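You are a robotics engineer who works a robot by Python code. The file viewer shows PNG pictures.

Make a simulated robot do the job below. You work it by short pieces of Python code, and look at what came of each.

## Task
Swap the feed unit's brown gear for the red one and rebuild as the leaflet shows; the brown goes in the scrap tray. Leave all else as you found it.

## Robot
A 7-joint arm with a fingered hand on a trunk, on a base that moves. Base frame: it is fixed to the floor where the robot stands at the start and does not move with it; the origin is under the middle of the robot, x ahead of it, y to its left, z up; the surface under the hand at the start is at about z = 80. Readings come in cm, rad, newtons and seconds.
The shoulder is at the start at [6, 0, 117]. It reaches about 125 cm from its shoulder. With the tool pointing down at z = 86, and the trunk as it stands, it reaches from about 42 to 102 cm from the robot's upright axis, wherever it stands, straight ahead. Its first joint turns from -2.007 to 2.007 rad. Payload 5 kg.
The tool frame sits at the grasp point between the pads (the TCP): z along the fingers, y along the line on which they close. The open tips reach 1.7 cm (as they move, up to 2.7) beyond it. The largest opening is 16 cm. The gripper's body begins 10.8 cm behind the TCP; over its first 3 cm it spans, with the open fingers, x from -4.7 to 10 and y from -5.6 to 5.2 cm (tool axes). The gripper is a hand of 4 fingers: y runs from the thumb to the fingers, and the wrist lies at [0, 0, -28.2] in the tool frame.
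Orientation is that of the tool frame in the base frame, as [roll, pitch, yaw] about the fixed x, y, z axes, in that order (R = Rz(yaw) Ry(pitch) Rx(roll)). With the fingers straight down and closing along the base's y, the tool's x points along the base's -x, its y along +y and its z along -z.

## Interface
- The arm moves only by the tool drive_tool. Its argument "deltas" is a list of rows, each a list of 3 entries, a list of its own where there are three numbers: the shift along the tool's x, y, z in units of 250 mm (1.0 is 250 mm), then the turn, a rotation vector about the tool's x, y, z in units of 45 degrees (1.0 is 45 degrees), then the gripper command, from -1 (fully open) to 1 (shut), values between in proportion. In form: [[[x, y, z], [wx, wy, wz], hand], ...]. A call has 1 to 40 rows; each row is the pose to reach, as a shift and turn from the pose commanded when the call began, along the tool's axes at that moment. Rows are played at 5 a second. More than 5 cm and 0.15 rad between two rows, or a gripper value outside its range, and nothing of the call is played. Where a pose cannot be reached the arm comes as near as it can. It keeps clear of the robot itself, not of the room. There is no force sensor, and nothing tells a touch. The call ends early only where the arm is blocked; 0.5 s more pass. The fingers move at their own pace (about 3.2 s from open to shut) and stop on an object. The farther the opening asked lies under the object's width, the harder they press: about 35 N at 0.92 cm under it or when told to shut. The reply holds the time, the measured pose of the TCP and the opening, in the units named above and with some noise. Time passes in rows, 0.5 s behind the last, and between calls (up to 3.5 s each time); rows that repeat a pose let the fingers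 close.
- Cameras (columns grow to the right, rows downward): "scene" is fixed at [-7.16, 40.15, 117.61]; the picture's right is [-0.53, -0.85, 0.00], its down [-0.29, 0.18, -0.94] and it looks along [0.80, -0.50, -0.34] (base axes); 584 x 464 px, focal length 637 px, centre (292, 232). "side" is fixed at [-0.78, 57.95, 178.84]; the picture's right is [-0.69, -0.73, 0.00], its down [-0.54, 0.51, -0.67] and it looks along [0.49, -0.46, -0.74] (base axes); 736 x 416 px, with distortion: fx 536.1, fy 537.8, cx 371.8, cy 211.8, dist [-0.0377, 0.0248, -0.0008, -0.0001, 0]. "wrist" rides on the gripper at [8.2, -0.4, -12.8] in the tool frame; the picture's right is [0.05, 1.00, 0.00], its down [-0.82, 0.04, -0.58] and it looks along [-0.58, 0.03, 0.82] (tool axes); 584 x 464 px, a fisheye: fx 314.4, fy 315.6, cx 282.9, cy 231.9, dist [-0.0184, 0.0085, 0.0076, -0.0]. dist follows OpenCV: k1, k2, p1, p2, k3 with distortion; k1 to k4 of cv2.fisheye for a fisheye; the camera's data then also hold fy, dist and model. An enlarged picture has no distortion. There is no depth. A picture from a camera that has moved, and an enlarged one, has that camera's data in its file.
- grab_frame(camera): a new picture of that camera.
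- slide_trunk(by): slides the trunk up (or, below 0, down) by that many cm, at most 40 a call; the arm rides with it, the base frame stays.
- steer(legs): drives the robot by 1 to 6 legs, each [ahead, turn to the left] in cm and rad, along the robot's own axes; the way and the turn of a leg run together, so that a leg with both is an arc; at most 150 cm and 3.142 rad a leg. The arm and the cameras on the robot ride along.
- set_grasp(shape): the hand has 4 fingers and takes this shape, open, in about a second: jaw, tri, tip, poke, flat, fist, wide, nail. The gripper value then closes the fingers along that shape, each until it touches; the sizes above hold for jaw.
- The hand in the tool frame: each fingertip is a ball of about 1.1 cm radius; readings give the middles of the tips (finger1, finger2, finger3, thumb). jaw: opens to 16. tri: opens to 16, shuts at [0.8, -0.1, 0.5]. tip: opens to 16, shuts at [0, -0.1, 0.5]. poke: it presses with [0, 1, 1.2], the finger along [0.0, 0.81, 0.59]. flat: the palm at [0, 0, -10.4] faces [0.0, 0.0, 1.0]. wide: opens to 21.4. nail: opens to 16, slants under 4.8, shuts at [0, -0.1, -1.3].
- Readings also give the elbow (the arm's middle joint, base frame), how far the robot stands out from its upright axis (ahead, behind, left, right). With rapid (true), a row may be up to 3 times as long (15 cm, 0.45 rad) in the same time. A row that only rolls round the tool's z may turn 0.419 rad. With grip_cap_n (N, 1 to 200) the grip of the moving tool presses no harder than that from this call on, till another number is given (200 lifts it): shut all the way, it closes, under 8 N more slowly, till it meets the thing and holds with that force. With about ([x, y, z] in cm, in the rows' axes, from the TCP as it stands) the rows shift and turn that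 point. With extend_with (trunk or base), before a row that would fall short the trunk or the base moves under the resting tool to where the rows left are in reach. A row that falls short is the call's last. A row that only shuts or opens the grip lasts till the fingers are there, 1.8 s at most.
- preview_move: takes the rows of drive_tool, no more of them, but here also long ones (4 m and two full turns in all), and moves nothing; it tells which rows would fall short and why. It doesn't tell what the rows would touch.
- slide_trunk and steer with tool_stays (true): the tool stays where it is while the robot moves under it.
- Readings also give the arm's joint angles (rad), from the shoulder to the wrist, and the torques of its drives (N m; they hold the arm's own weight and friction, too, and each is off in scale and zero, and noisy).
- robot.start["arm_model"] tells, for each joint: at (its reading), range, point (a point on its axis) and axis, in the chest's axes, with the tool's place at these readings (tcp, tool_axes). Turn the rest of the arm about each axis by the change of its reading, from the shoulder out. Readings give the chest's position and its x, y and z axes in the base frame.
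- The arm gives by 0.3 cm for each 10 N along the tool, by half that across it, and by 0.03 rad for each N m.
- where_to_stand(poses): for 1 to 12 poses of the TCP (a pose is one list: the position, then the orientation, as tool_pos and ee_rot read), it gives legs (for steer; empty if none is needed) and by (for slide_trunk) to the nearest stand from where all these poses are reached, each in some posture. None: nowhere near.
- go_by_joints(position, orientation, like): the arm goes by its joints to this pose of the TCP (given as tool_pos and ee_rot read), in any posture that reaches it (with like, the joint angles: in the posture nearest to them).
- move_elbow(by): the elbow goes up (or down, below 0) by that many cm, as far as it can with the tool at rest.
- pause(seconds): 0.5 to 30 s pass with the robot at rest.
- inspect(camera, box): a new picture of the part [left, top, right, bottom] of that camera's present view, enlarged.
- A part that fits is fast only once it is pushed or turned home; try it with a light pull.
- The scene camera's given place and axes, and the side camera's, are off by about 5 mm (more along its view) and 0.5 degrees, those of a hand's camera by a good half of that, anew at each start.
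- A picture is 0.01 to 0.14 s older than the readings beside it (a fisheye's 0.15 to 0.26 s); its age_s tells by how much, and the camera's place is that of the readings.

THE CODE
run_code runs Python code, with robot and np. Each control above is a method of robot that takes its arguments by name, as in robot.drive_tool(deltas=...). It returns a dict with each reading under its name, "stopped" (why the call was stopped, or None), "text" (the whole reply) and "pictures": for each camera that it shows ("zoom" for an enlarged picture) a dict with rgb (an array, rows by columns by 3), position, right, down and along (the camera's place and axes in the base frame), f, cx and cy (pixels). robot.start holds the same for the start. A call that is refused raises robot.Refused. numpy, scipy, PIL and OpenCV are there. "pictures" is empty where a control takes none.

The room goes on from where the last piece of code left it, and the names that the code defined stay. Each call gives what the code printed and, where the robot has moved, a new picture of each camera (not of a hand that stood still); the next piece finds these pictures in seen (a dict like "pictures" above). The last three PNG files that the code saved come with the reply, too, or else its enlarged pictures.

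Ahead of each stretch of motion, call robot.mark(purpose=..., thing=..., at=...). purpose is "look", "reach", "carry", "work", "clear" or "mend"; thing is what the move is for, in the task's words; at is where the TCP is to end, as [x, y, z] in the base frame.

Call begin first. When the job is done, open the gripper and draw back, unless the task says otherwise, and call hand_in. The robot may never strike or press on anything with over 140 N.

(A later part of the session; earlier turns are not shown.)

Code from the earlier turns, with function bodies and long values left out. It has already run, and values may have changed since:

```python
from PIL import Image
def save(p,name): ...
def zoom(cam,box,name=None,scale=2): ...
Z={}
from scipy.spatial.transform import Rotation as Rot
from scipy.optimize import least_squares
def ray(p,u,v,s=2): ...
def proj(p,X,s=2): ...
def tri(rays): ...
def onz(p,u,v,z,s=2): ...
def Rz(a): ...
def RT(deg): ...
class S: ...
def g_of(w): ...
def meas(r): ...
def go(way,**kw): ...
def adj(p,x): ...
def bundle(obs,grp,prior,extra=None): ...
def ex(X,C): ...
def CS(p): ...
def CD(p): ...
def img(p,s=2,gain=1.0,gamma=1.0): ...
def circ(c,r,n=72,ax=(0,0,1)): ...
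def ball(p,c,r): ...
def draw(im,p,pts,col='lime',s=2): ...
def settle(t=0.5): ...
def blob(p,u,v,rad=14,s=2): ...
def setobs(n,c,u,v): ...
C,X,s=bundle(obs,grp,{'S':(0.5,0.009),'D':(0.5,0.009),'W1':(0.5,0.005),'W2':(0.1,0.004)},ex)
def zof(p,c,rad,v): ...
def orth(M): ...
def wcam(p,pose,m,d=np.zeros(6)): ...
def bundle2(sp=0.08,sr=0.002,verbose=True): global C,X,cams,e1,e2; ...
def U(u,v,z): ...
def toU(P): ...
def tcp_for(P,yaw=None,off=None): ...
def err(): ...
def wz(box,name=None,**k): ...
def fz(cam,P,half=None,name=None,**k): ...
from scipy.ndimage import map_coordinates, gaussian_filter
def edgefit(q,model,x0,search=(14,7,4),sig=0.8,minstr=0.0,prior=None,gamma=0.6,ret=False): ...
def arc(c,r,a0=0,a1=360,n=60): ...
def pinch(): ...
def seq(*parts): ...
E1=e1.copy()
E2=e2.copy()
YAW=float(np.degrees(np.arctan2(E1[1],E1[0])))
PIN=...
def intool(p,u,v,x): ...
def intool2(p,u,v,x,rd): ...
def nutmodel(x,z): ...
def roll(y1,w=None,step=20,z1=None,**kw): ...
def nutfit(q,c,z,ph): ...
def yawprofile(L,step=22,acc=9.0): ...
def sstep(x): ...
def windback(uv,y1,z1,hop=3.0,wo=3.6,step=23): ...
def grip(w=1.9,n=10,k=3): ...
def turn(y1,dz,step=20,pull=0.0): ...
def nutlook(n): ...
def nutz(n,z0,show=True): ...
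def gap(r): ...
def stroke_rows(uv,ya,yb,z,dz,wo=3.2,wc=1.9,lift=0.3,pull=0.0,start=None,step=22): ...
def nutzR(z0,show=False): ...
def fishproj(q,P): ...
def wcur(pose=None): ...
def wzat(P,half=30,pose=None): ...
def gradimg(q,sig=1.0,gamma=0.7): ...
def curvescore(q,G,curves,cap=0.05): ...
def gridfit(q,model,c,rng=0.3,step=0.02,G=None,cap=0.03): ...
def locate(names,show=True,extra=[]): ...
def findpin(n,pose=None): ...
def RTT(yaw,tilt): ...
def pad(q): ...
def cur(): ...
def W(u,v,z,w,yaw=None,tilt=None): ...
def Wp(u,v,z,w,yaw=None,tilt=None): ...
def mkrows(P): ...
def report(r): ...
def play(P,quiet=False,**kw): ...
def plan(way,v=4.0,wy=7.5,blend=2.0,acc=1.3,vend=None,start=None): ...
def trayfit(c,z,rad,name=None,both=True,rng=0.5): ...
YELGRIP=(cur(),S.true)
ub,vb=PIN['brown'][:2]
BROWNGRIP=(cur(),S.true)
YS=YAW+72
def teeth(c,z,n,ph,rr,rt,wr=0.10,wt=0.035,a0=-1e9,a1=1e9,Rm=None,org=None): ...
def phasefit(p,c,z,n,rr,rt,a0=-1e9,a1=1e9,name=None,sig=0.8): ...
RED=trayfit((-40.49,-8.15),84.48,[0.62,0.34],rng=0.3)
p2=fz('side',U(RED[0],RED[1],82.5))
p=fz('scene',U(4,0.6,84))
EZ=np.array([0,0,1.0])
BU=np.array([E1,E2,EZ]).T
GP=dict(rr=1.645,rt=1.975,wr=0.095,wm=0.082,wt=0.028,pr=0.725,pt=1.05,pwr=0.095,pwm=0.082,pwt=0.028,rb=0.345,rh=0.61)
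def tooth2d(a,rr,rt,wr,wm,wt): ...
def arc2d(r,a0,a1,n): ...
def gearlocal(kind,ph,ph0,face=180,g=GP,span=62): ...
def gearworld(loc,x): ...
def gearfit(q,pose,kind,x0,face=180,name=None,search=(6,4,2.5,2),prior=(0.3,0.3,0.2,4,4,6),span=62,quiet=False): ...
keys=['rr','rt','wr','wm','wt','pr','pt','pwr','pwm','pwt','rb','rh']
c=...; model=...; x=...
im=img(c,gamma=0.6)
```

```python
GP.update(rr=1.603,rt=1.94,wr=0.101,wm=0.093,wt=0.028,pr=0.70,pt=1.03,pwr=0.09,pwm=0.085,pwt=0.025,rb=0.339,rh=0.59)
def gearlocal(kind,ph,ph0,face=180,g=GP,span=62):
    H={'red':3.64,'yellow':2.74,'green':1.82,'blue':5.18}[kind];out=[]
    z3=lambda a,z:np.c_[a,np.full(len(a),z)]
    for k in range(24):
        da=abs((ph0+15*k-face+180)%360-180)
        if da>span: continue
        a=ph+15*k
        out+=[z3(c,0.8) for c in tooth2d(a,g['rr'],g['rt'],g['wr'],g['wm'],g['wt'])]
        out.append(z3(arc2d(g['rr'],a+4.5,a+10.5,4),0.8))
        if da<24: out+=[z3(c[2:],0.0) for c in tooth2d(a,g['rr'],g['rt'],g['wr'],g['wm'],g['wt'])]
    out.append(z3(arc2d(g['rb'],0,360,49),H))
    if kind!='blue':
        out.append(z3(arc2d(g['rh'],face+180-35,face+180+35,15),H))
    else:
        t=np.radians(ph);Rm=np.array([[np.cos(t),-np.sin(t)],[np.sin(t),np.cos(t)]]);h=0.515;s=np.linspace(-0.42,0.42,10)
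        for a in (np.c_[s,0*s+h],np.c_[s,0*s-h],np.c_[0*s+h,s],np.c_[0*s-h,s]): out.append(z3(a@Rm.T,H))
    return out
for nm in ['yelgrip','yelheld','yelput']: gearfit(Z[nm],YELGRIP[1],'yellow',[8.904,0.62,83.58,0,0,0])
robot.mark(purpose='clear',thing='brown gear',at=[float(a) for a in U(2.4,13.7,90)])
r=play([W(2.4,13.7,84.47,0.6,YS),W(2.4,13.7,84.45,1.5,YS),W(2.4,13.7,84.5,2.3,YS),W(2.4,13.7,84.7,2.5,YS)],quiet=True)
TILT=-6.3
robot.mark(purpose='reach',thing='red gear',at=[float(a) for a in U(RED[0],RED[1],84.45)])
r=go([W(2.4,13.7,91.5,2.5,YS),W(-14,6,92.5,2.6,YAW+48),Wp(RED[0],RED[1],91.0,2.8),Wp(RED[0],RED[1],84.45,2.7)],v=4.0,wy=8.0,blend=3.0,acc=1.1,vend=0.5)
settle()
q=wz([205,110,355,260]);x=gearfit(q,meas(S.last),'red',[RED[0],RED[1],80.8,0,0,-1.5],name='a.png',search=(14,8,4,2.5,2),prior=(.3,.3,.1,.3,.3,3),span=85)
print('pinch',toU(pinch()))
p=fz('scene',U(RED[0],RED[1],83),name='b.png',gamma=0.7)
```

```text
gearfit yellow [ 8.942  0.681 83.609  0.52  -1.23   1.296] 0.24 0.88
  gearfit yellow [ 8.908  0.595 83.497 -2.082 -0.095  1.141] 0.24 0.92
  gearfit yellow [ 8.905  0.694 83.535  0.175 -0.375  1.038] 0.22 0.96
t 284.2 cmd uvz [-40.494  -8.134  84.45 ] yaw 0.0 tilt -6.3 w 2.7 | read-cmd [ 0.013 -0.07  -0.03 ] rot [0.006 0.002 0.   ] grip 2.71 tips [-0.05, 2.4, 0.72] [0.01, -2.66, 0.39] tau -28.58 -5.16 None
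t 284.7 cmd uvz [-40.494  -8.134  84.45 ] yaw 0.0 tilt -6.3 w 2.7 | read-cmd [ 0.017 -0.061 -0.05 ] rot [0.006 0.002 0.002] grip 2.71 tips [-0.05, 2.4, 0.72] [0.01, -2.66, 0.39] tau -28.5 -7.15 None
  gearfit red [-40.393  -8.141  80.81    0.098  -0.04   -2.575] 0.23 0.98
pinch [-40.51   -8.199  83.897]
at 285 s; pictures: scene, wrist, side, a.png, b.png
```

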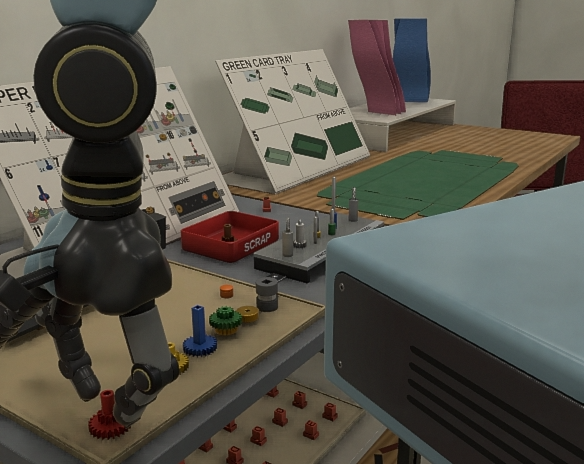

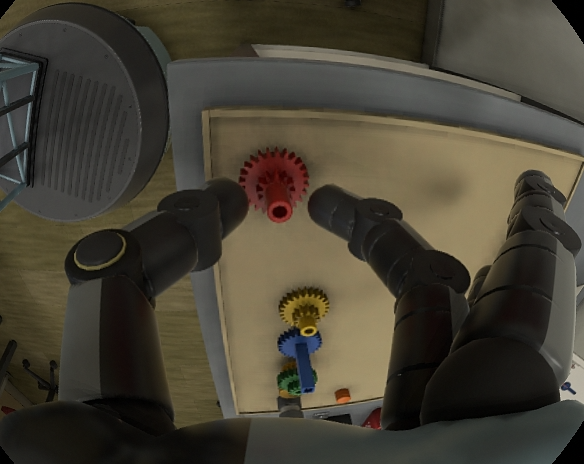

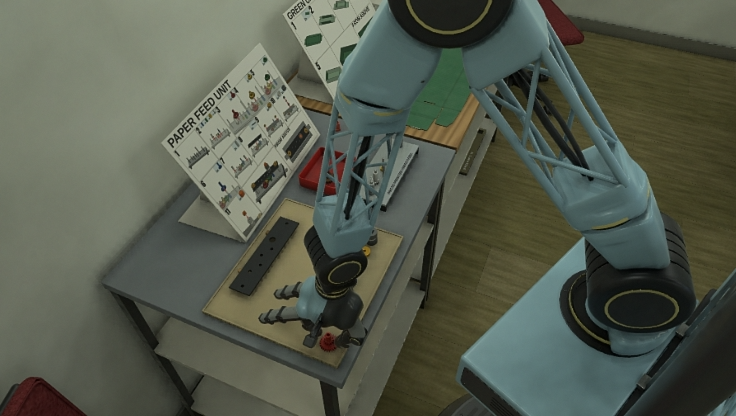

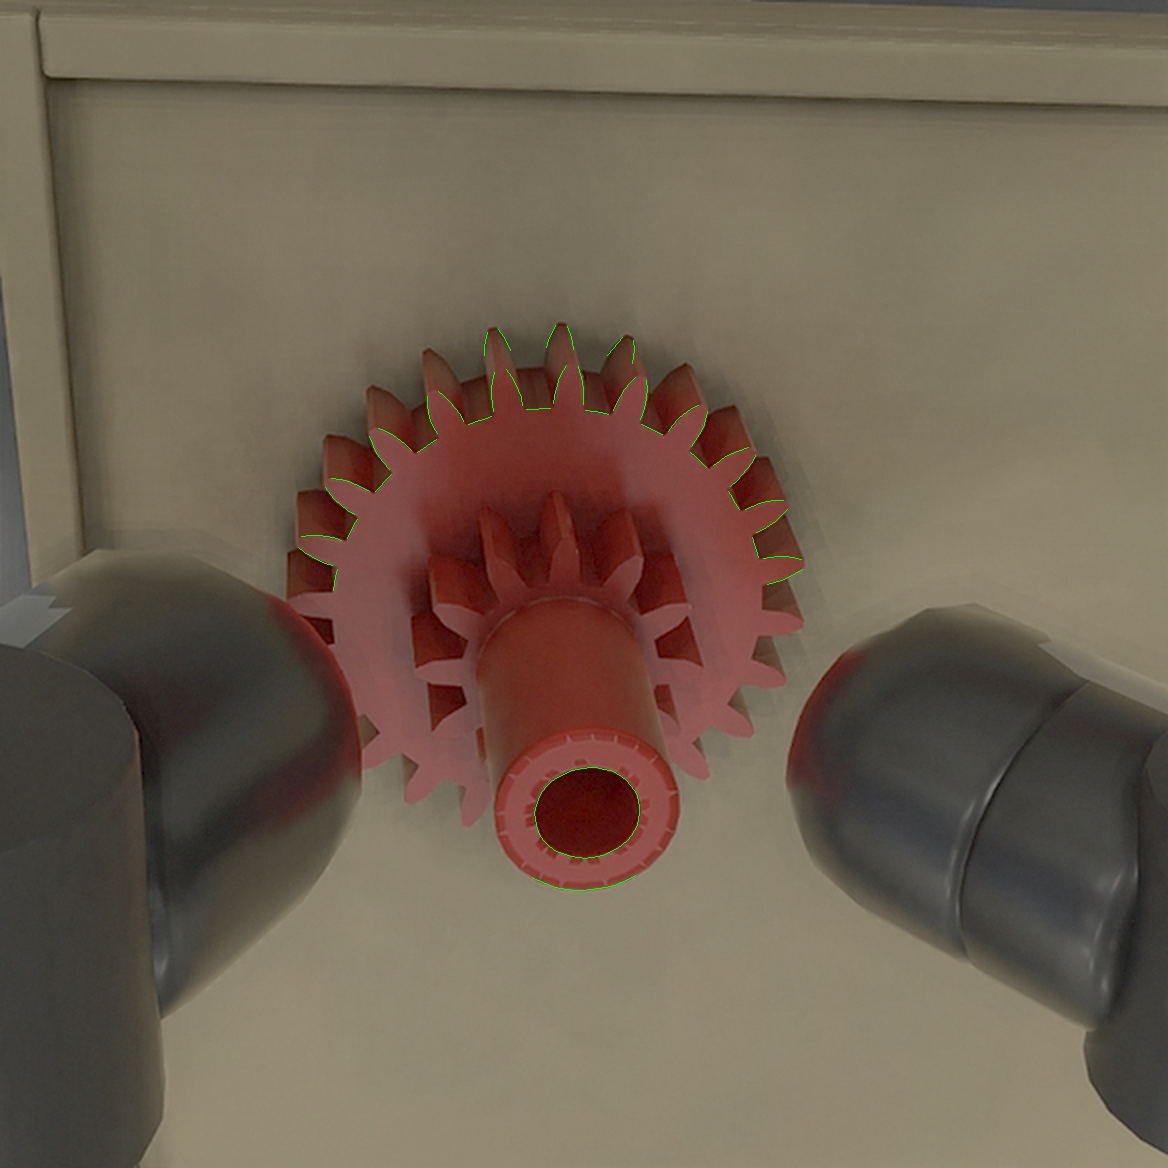

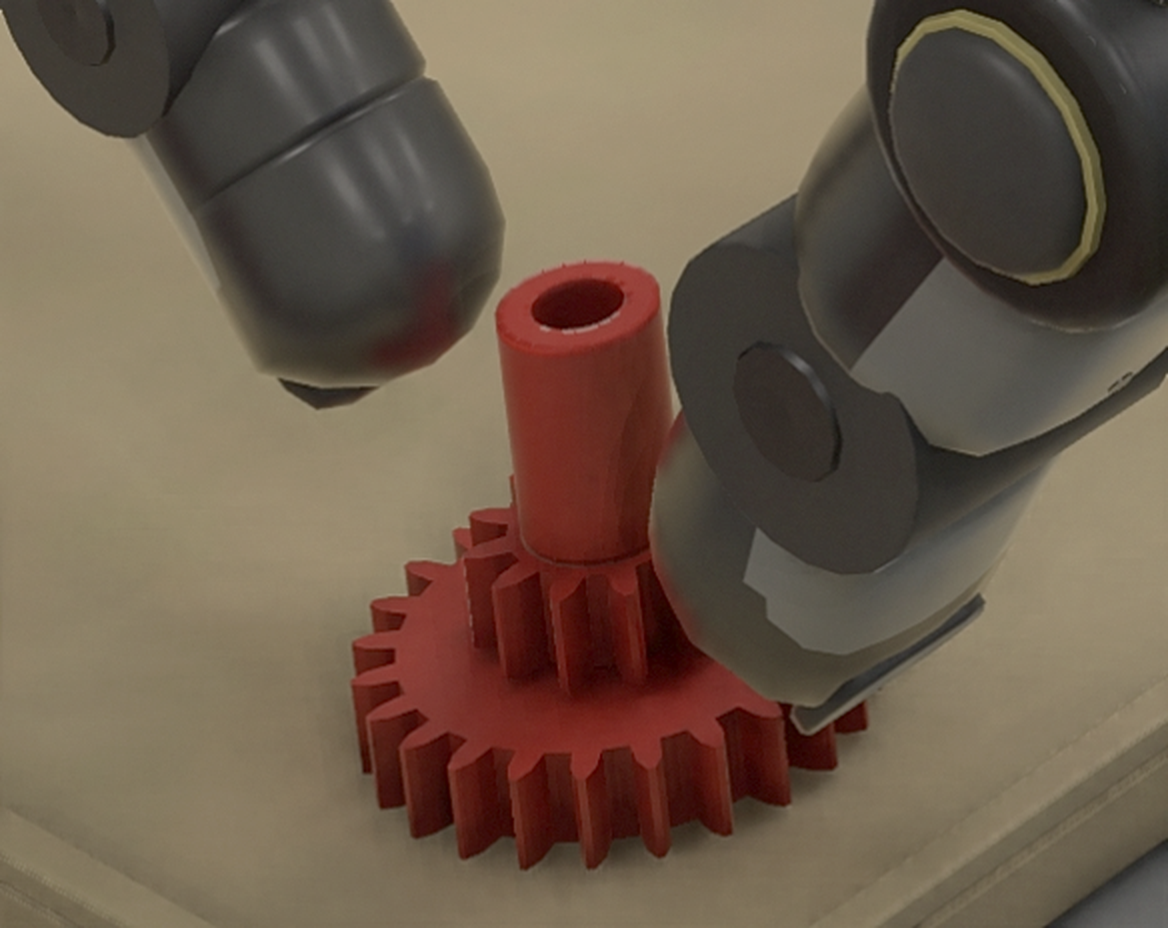

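```python
e=x[:2]-toU(pinch())[:2];u0,v0,z0=toU(S.p);u1,v1=u0+e[0],v0+e[1]
r=play([W(u0+.7*e[0],v0+.7*e[1],z0,2.2),W(u1,v1,z0,1.6),W(u1,v1,z0,0.8),W(u1,v1,z0,0.0),W(u1,v1,z0,0.0)],grip_cap_n=12)
print(gap(r));assert 2.8<gap(r)<3.3
q=wz([205,110,355,260]);x=gearfit(q,meas(S.last),'red',[x[0],x[1],80.8,0,0,-2.5],search=(10,6,4,2.5,2),prior=(.3,.3,.1,3,3,3))
print('pinch',toU(pinch()))
robot.mark(purpose='carry',thing='red gear',at=[float(a) for a in U(ub,vb,86.3)])
r=go([W(u1,v1,93.3,0),W(-8,-2.5,94.2,0),Wp(ub,vb,94.0,0),Wp(ub,vb,91.35,0)],v=4.0,blend=3.5,acc=0.9,vend=0.5)
settle()
locate(['nutL','white','blue','nutR'])
q=wz([205,110,355,260]);T=toU(S.true[0])
x=gearfit(q,S.true,'red',[T[0],T[1],T[2]-3.58,0,0,-2.5],name='a.png',search=(14,8,4,2.5,2),prior=(.3,.3,.1,3,3,3))
p=fz('scene',U(6.5,-0.6,87.5),name='b.png',gamma=0.7)
```

```text
t 287.3 cmd uvz [-40.377  -8.076  84.45 ] yaw 0.0 tilt -6.3 w 0.0 | read-cmd [0.023 0.067 0.   ] rot [0.006 0.002 0.002] grip 0.97 tips [0.01, 1.27, 0.59] [-0.02, -1.7, 0.39] tau -29.48 -6.12 None
2.9699999999999998
  gearfit red [-40.598  -8.052  81.04    1.519  -0.126   0.566] 0.23 0.98
pinch [-40.386  -8.013  83.947]
t 291.6 cmd uvz [ 6.483 -0.615 91.35 ] yaw 0.0 tilt -6.3 w 0.0 | read-cmd [-0.003  0.015 -0.06 ] rot [-0.002  0.    -0.002] grip 0.68 tips [0.03, 1.33, 0.65] [0.05, -1.7, 0.45] tau -36.32 -11.67 None
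t 292.1 cmd uvz [ 6.483 -0.615 91.35 ] yaw 0.0 tilt -6.3 w 0.0 | read-cmd [-0.03   0.004 -0.04 ] rot [-0.004 -0.    -0.002] grip 0.68 tips [0.03, 1.33, 0.65] [0.05, -1.7, 0.45] tau -34.89 -11.62 None
locate [('nutL', np.float64(1.0), 0.003), ('white', np.float64(0.63), 0.249), ('blue', np.float64(0.95), 0.007), ('nutR', np.float64(1.0), 0.008)]
  true tcp [ 6.568 -0.572 91.325] true-cmd (uvz) [ 0.085  0.043 -0.025] pinch [ 6.54  -0.577 90.822] rot [ 0.04  -0.1   -0.004]
  gearfit red [  6.231  -0.918  88.708  -3.222  -5.372 -10.268] 0.58 0.74
at 292 s; pictures: scene, wrist, side, pins.png, a.png, b.png
```

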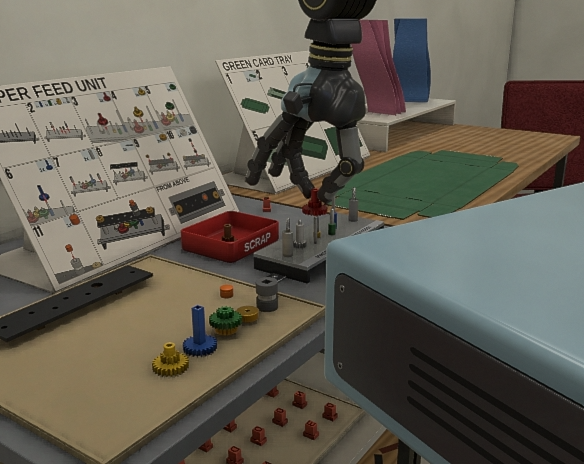

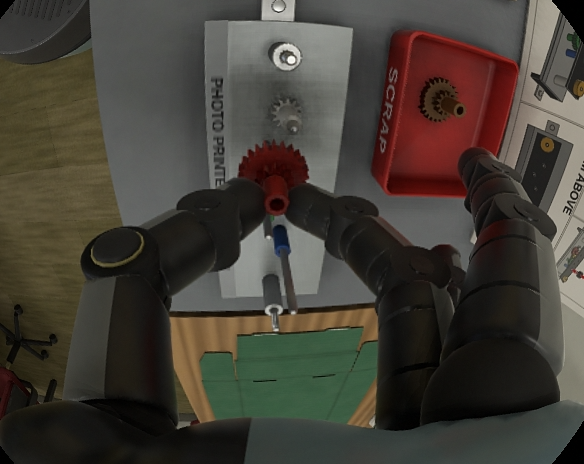

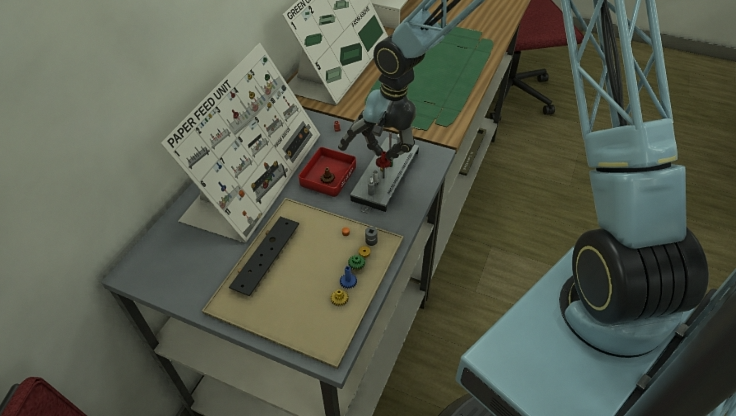

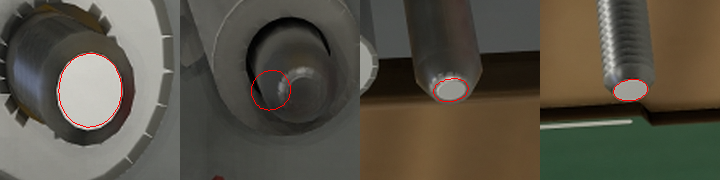

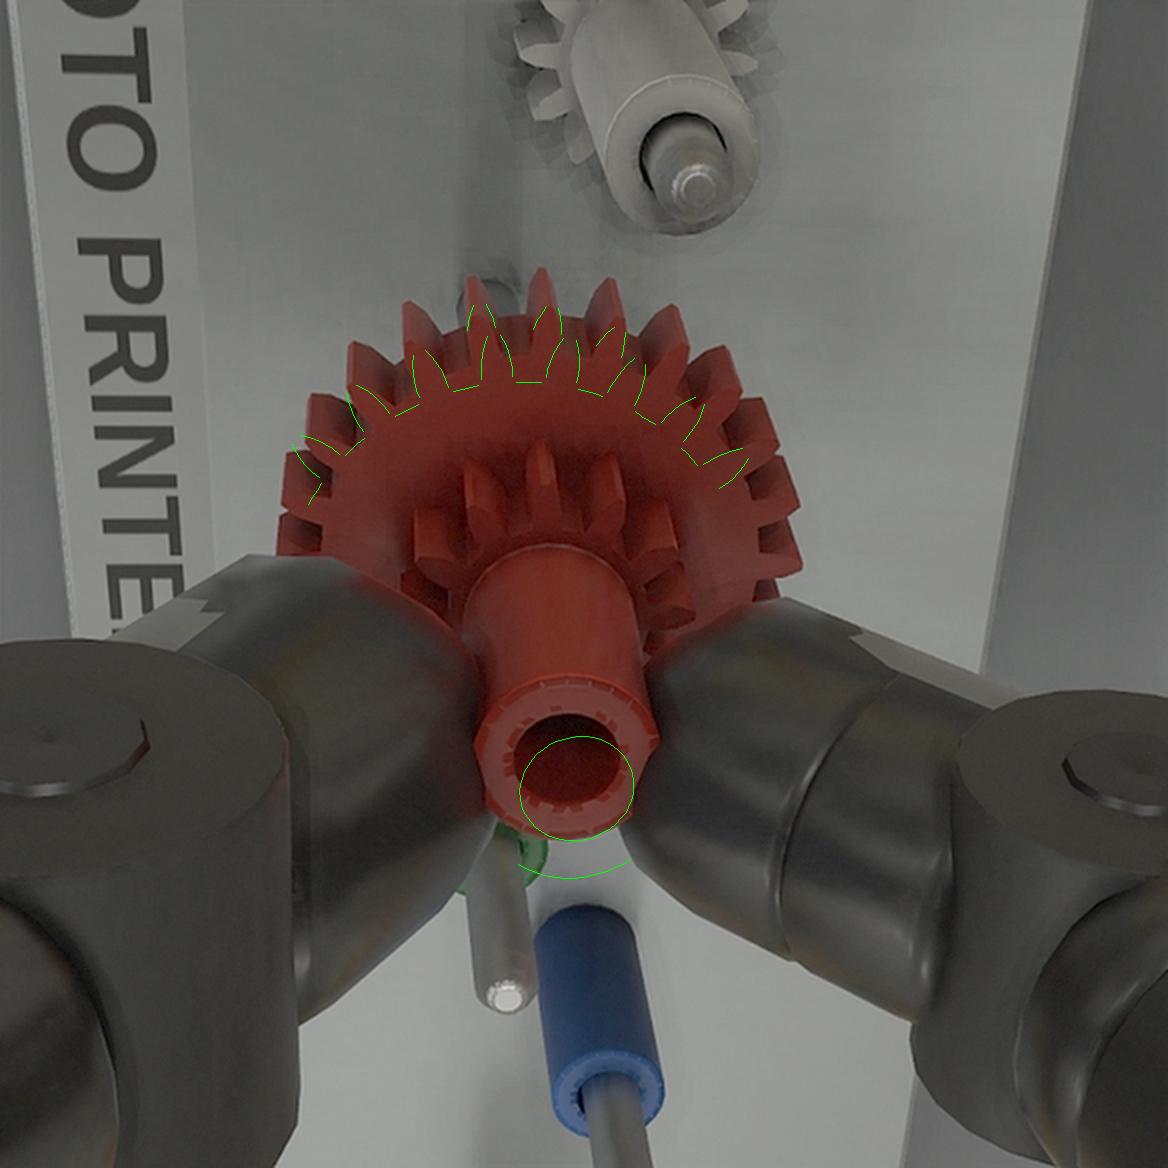

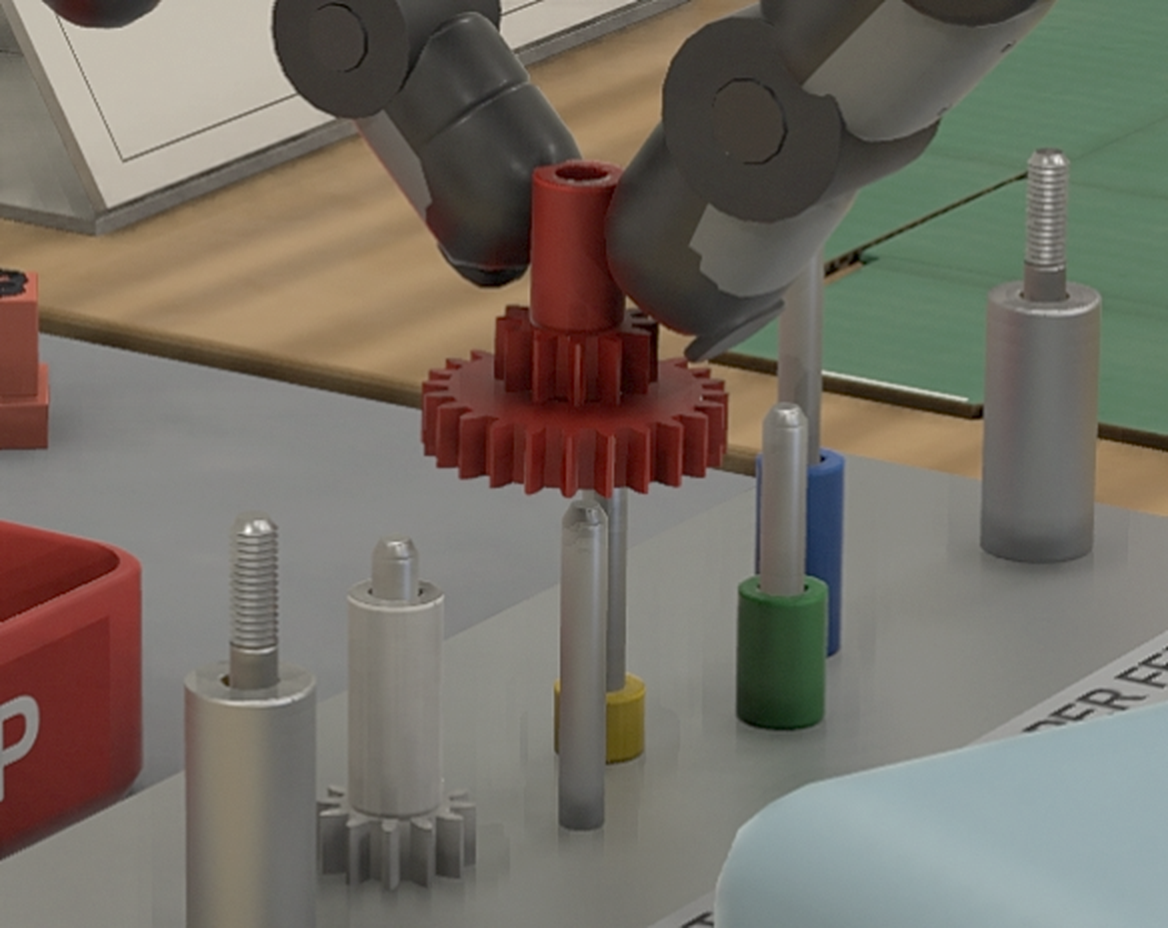

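```python
def multifit(views,x0,search=(6,4,2.5,2),sig=0.9,prior=None,gamma=0.6,xp=None):
    A=[]
    for q,_,_ in views:
        a=(np.asarray(q['rgb']).astype(float)/255)**gamma;A.append(np.stack([gaussian_filter(a[...,i],sig) for i in range(3)],-1))
    x=np.array(x0,float);xp=np.array(x0 if xp is None else xp,float)
    def pn(q,model,x,nrm=True):
        cs=model(x)
        if not nrm: return proj(q,np.vstack(cs),1)
        P=[];N=[]
        for c in cs:
            uv=proj(q,c,1);t=np.gradient(uv,axis=0);t/=np.linalg.norm(t,axis=1)[:,None]+1e-9;P.append(uv);N.append(np.c_[t[:,1],-t[:,0]])
        return np.vstack(P),np.vstack(N)
    for sr in search:
        D=[]
        for (q,model,w),a in zip(views,A):
            H,Wd=a.shape[:2];P,N=pn(q,model,x);ds=np.arange(-sr,sr+.01,0.25);Sx=P[:,None,:]+N[:,None,:]*ds[None,:,None]-0.5
            val=np.stack([map_coordinates(a[...,i],[Sx[...,1],Sx[...,0]],order=1,mode='nearest') for i in range(3)],-1)
            g=np.linalg.norm(np.gradient(val,axis=1),axis=2)*np.exp(-0.5*(ds/sr)**2);k=g.argmax(1)
            ok=(P[:,0]>2)&(P[:,0]<Wd-2)&(P[:,1]>2)&(P[:,1]<H-2)&(k>0)&(k<len(ds)-1)
            D.append((P+N*ds[k][:,None],N,ok))
        def res(y): return [((pn(q,model,y,False)-E)*N).sum(1)[ok]*w for (q,model,w),(E,N,ok) in zip(views,D)]
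        def f(y): 
            r=np.concatenate(res(y));return r if prior is None else np.r_[r,(y-xp)/np.array(prior)]
        s=least_squares(f,x,loss='cauchy',f_scale=max(0.5,sr/6));x=s.x
    return x,[(round(float(np.median(np.abs(r))),2),round(float((np.abs(r)<1).mean()),2)) for r in res(x)]
HH={'red':3.64,'yellow':2.74,'green':1.82,'blue':5.18}
def gearscene(kind,ph,ph0,face,g=GP):
    out=[];z3=lambda a,z:np.c_[a,np.full(len(a),z)];H=HH[kind]
    for k in range(24):
        da=abs((ph0+15*k-face+180)%360-180);a=ph+15*k
        if da<(100 if kind!='green' else 60):
            out+=[z3(c,0.8) for c in tooth2d(a,g['rr'],g['rt'],g['wr'],g['wm'],g['wt'])]
        if da<55:
            out+=[z3(c[2:],0.0) for c in tooth2d(a,g['rr'],g['rt'],g['wr'],g['wm'],g['wt'])]
            out.append(z3(arc2d(g['rr'],a+4.5,a+10.5,4),0.8))
    if kind in('red','yellow'):
        out.append(z3(arc2d(g['rb'],0,360,25),H));out.append(z3(arc2d(0.60,face+180-10,face+180+80,12),H))
        t=np.radians(face-90);out.append(np.c_[np.full(14,0.612*np.cos(t)),np.full(14,0.612*np.sin(t)),np.linspace(1.8,H-0.1,14)])
    return out
def gearinit(q,pose,kind,zb,c0,ph0,face=180):
    c=wcam(q,pose,C['M']);G=gradimg(c,1.0);H=HH[kind]
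    s,t=gridfit(c,lambda y:[arc(U(y[0],y[1],zb+H),GP['rb'],n=41)],c0,0.45,0.015,G=G)
    best=(-1,)
    for ph in np.arange(ph0-7,ph0+7.1,1.0):
        loc=[a for a in gearlocal(kind,ph,ph0,face) if a[0,2]<1]
        Pw=[np.vstack([a@BU.T]) for a in loc]
        uvN=[];
        base=U(c0[0],c0[1],zb);P0=[proj(c,base+a,1) for a in Pw];N=np.vstack([np.gradient(a,axis=0) for a in P0]);N/=np.linalg.norm(N,axis=1)[:,None];N=np.c_[N[:,1],-N[:,0]];PW=np.vstack(Pw)
        for du in np.arange(-.6,.61,.02):
            for dv in np.arange(-.36,.37,.02):
                P=np.round(proj(c,base+du*E1+dv*E2+PW,1)-0.5).astype(int);ix=np.clip(P[:,0],0,G[0].shape[1]-1);iy=np.clip(P[:,1],0,G[0].shape[0]-1)
                sc=np.minimum(np.linalg.norm(G[0][iy,ix]*N[:,:1]+G[1][iy,ix]*N[:,1:],axis=1),0.02).mean()
                if sc>best[0]: best=(sc,c0[0]+du,c0[1]+dv,ph)
    d=(np.array(t)-np.array(best[1:3]))/(H-0.8)
    return np.array([best[1]-d[0]*0.8,best[2]-d[1]*0.8,zb,-np.degrees(d[1]),np.degrees(d[0]),best[3]])
def heldfit(kind,below,ph0=0,face=180,pose=None,x0=None):
    pose=S.true if pose is None else pose;T=toU(pose[0]);q=wz([205,110,355,260]);zb=T[2]-below
    if x0 is None: x0=gearinit(q,pose,kind,zb,T[:2],ph0,face)
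    c=wcam(q,pose,C['M']);p=fz('scene',U(T[0],T[1],zb+0.5));d=toU(p['position'])-T;fs=np.degrees(np.arctan2(d[1],d[0]))%360
    mw=lambda x:gearworld(gearlocal(kind,x[5],x0[5],face),x)
    x1,_=multifit([(c,mw,1)],x0,search=(4,2.5,2),prior=(.3,.3,.01,4,4,5))
    ms=lambda x:gearworld(gearscene(kind,x[5],x0[5],fs),x)
    # slide along the wrist ray until the scene picture agrees
    G=gradimg(p,1.0);rd=toU(c['position'])-x1[:3];rd=rd/rd[2];ts=np.arange(-.5,.51,.015)
    sc=[curvescore(p,G,ms(x1+np.r_[rd*t,0,0,0]),0.03) for t in ts];x2=x1+np.r_[rd*ts[int(np.argmax(sc))],0,0,0]
    x,st=multifit([(c,mw,1),(p,ms,1)],x2,search=(3,2.5,2),prior=(.3,.3,.3,4,4,5))
    for cam,m,nm,gm in((c,mw,'a.png',0.6),(p,ms,'b.png',0.7)):
        im=img(cam,gamma=gm)
        for a in m(x): draw(im,cam,a)
        im.save(nm)
    print('  held',kind,'wrist only',np.round(x1,3),'\n   joint',np.round(x,3),st,'tcp above bottom',round(T[2]-x[2],3))
    return x
locate(['nutL','green','blue','nutR'],show=False)
x=heldfit('red',3.55,0)
```

```text
locate [('nutL', np.float64(1.0), 0.005), ('green', np.float64(0.98), 0.021), ('blue', np.float64(0.96), 0.012), ('nutR', np.float64(1.0), 0.005)]
  true tcp [ 6.561 -0.573 91.319] true-cmd (uvz) [ 0.078  0.042 -0.031] pinch [ 6.533 -0.579 90.815] rot [ 0.04  -0.101 -0.004]
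  held red wrist only [ 6.28  -0.58  87.742  1.489 -0.593  0.323] 
   joint [ 6.262 -0.578 87.778  1.619 -0.597  0.397] [(0.24, 0.99), (0.26, 0.91)] tcp above bottom 3.541
at 292 s; pictures: a.png, b.png
```

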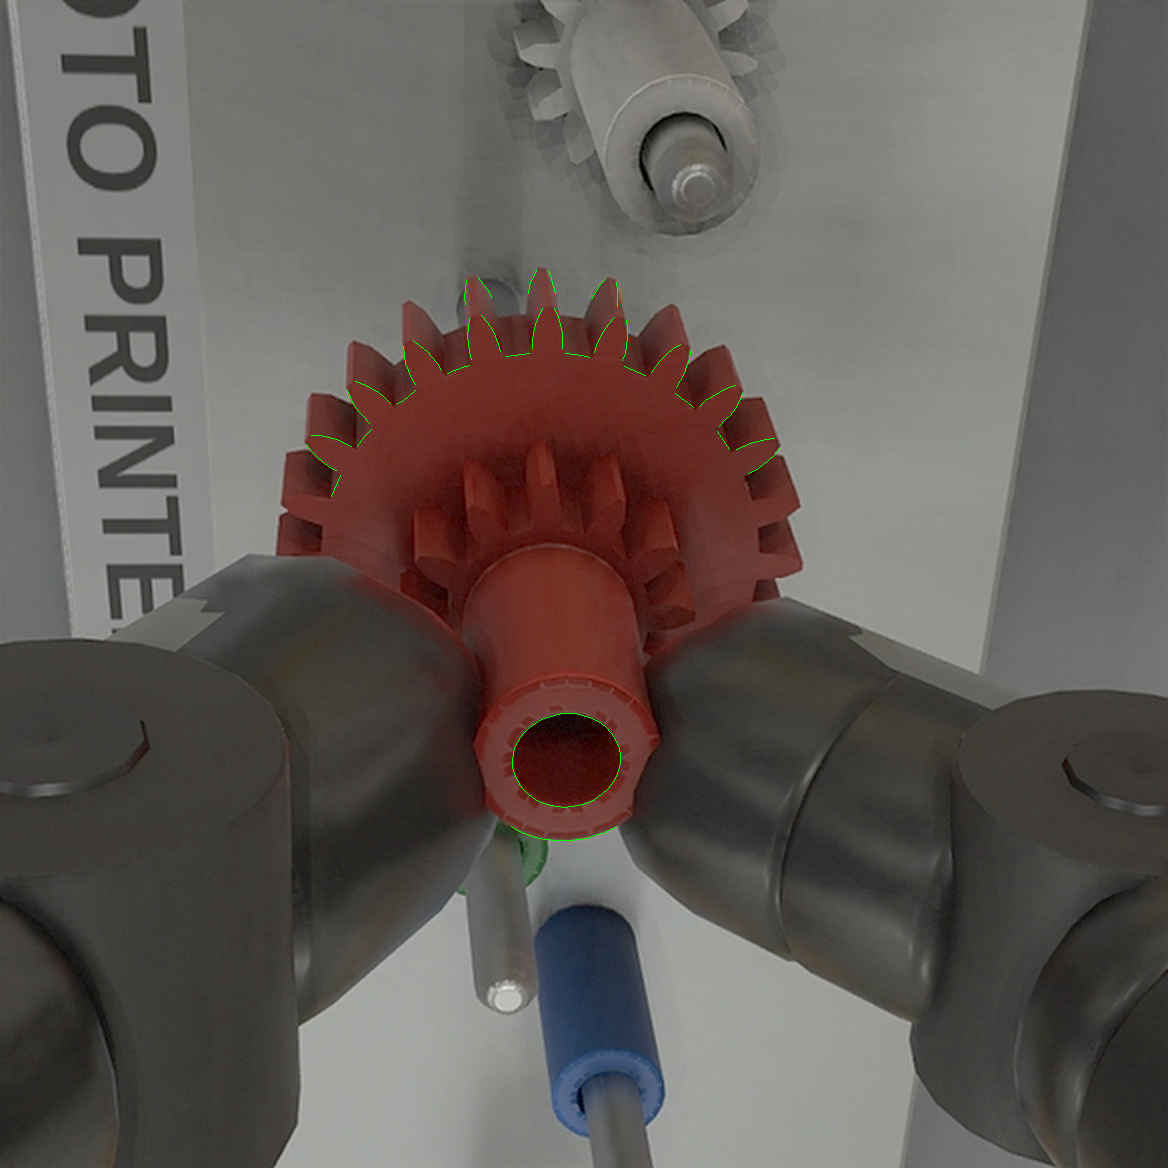

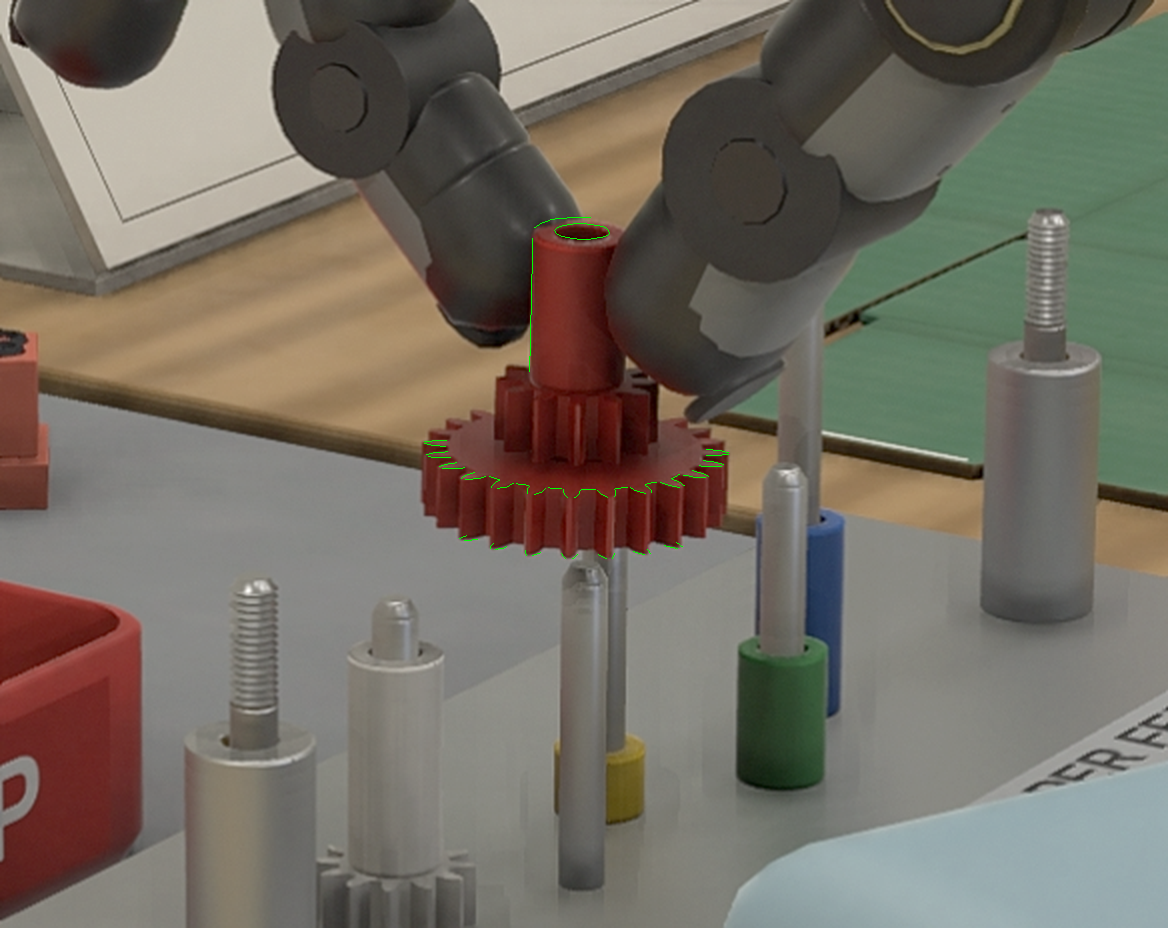

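```python
def aim(x,target,zb,dph=0.0,fixtilt=True,at=0.0,w=None):
    """command that puts the gear-axis point `at` above its bottom over target (u,v), bottom at zb"""
    yaw=S.yaw+dph;tilt=S.tilt
    if fixtilt:
        ax=RTT(S.yaw,0)[:,0];tilt=S.tilt-(x[3]*E1+x[4]*E2)@ax
    dR=RTT(yaw,tilt)@RTT(S.yaw,S.tilt).T;Rg=BU@Rot.from_rotvec(np.radians([x[3],x[4],0])).as_matrix()
    b=U(*x[:3])+Rg[:,2]*at;b2=S.true[0]+dR@(b-S.true[0]);d=U(target[0],target[1],zb+at)-b2
    return [*(S.p+d),yaw,S.w if w is None else w,tilt]
def predict(x,old,oldtrue):
    """gear pose after the hand moved from oldtrue to S.true"""
    dR=S.true[1]@oldtrue[1].T;b=toU(S.true[0]+dR@(U(*x[:3])-oldtrue[0]));rv=np.degrees(BU.T@Rot.from_matrix(dR).as_rotvec())
    return np.r_[b,x[3]+rv[0],x[4]+rv[1],x[5]+rv[2]]
a=aim(x,PIN['brown'],87.12,dph=-1.9);print(toU(a[:3]),a[3]-YAW,a[5]);TILT=a[5]
ot=S.true;c0=cur();r=play([c0+(np.array(a)-c0)*f for f in(0.35,0.75,1.0)]);settle()
locate(['nutL','green','blue','nutR'],show=False)
x=heldfit('red',3.54,x0=predict(x,None,ot))
```

```text
[ 6.678 -0.567 90.69 ] -1.9000000000000057 -4.681103023011817
t 293.2 cmd uvz [ 6.678 -0.567 90.69 ] yaw -1.9 tilt -4.681103023011817 w 0.0 | read-cmd [-0.241  0.17  -0.06 ] rot [0.001 0.    0.004] grip 0.68 tips [0.03, 1.33, 0.65] [0.05, -1.7, 0.45] tau -36.52 -12.0 None
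t 293.7 cmd uvz [ 6.678 -0.567 90.69 ] yaw -1.9 tilt -4.681103023011817 w 0.0 | read-cmd [-0.204  0.154 -0.04 ] rot [0.001 0.    0.004] grip 0.68 tips [0.03, 1.33, 0.65] [0.05, -1.7, 0.45] tau -36.09 -10.99 None
locate [('nutL', np.float64(0.97), 0.004), ('green', np.float64(0.98), 0.019), ('blue', np.float64(0.98), 0.008), ('nutR', np.float64(1.0), 0.004)]
  true tcp [ 6.583 -0.525 90.688] true-cmd (uvz) [-0.095  0.042 -0.003] pinch [ 6.552 -0.544 90.185] rot [ 0.03  -0.075  0.004]
  held red wrist only [ 6.271 -0.621 87.147 -0.022 -0.448 -1.144] 
   joint [ 6.273 -0.617 87.134  0.053 -0.334 -1.082] [(0.24, 0.97), (0.24, 0.91)] tcp above bottom 3.554
at 294 s; pictures: scene, wrist, side, a.png, b.png
```

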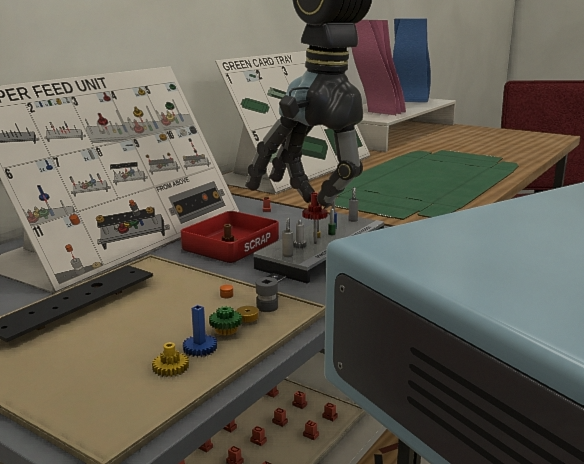

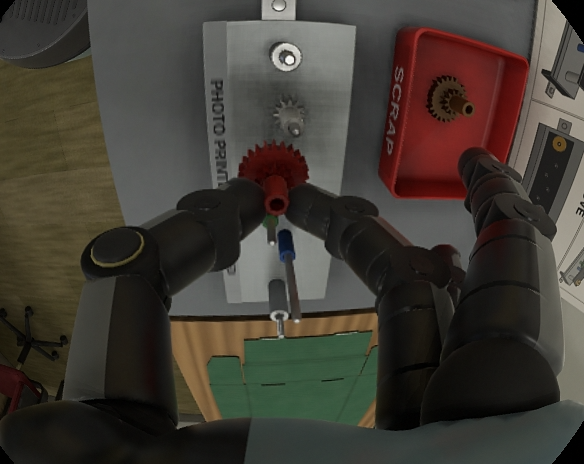

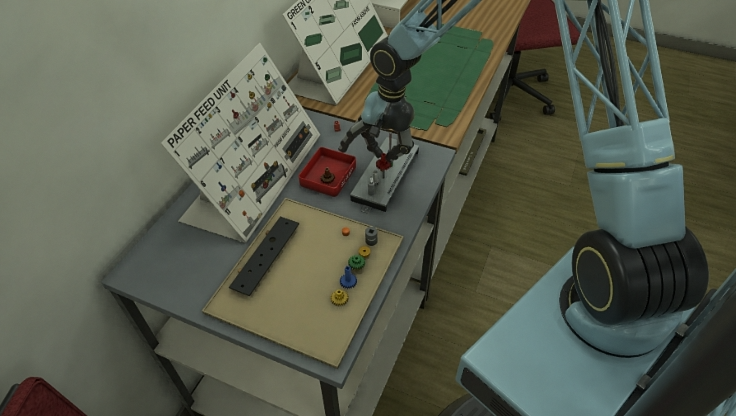

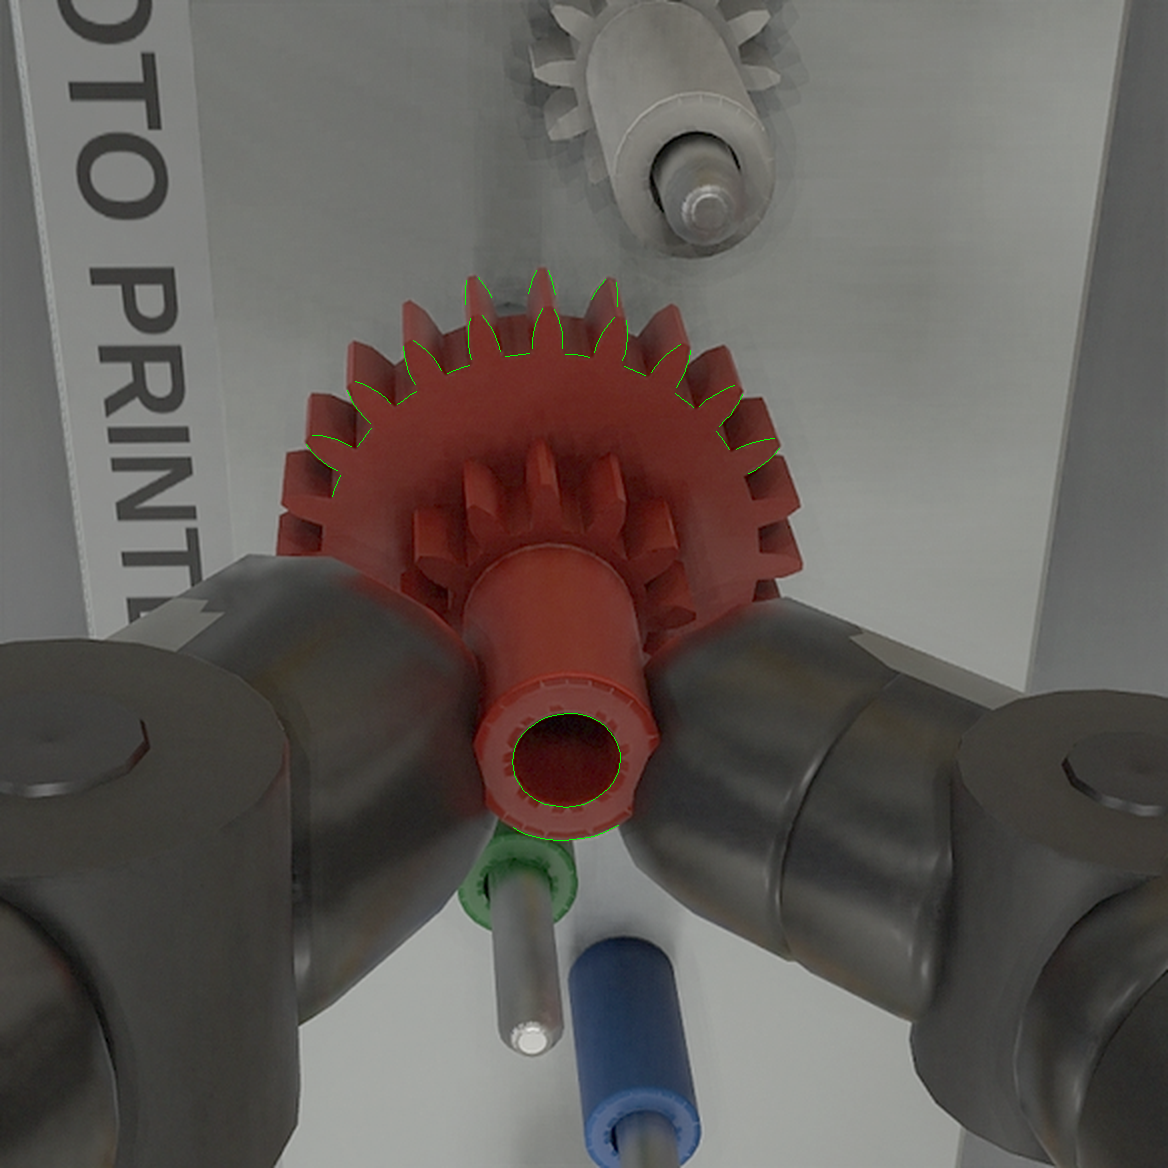

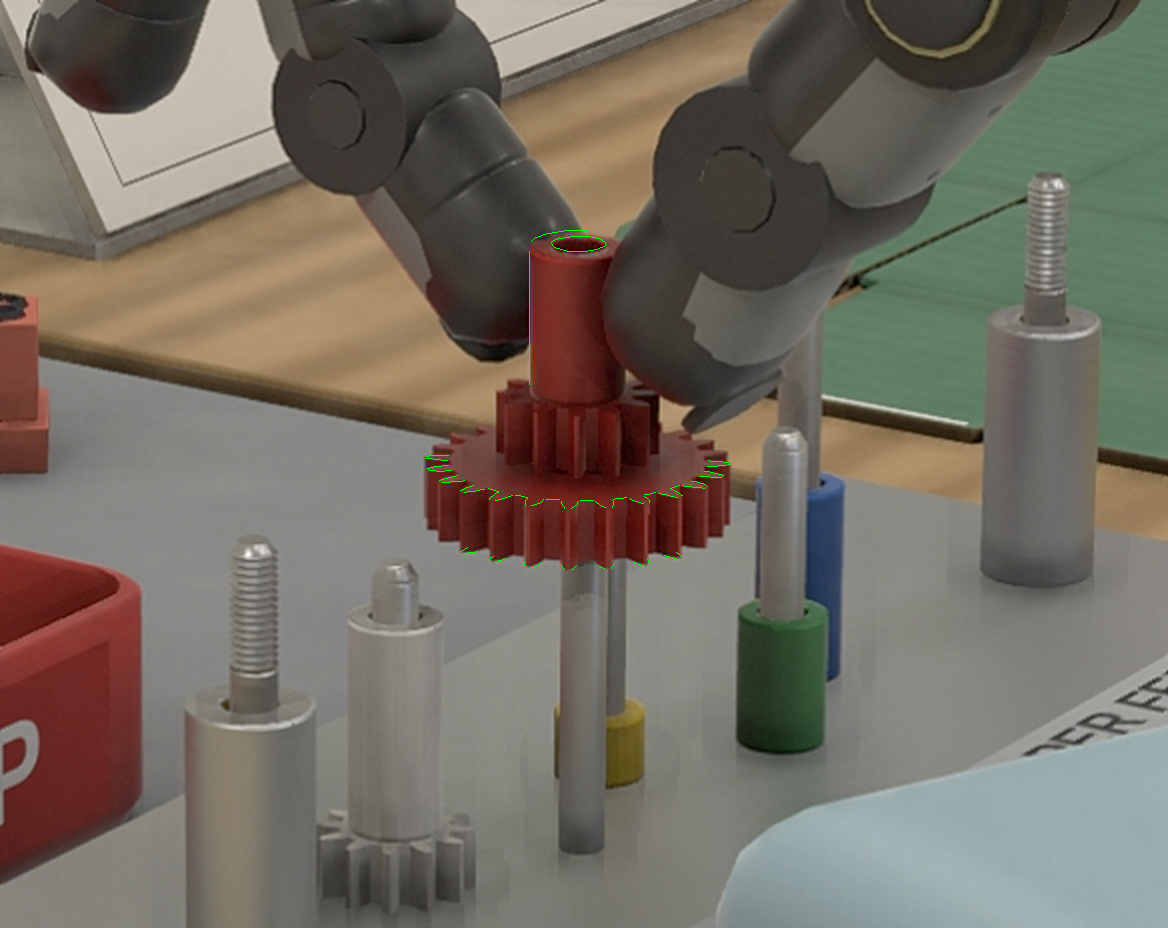

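```python
a=aim(x,PIN['brown'],87.08,fixtilt=False);b=aim(x,PIN['brown'],86.2,fixtilt=False)
ot=S.true;c0=cur();a=np.array(a);b=np.array(b)
r=play([c0+(a-c0)*0.6,a,a+(b-a)*0.25,a+(b-a)*0.6,b]);settle()
locate(['nutL','green','blue','nutR'],show=False)
x=heldfit('red',3.55,x0=predict(x,None,ot))
```

```text
t 294.9 cmd uvz [ 6.859 -0.57  89.757] yaw -1.9 tilt -4.681103023011817 w 0.0 | read-cmd [ 0.054  0.24  -0.007] rot [0.001 0.    0.004] grip 0.68 tips [0.03, 1.33, 0.65] [0.05, -1.7, 0.45] tau -37.21 -11.61 None
t 295.4 cmd uvz [ 6.859 -0.57  89.757] yaw -1.9 tilt -4.681103023011817 w 0.0 | read-cmd [0.037 0.226 0.013] rot [-0.001 -0.     0.004] grip 0.68 tips [0.03, 1.33, 0.65] [0.05, -1.7, 0.45] tau -37.1 -12.58 None
locate [('nutL', np.float64(0.99), 0.003), ('green', np.float64(0.98), 0.021), ('blue', np.float64(0.97), 0.01), ('nutR', np.float64(1.0), 0.002)]
  true tcp [ 6.823 -0.506 89.791] true-cmd (uvz) [-0.036  0.064  0.034] pinch [ 6.792 -0.524 89.288] rot [ 0.029 -0.076  0.003]
  held red wrist only [ 6.52  -0.596 86.235  0.038 -0.481 -1.067] 
   joint [ 6.51  -0.592 86.251  0.157 -0.433 -0.976] [(0.24, 0.99), (0.25, 0.89)] tcp above bottom 3.54
at 295 s; pictures: scene, wrist, side, a.png, b.png
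```

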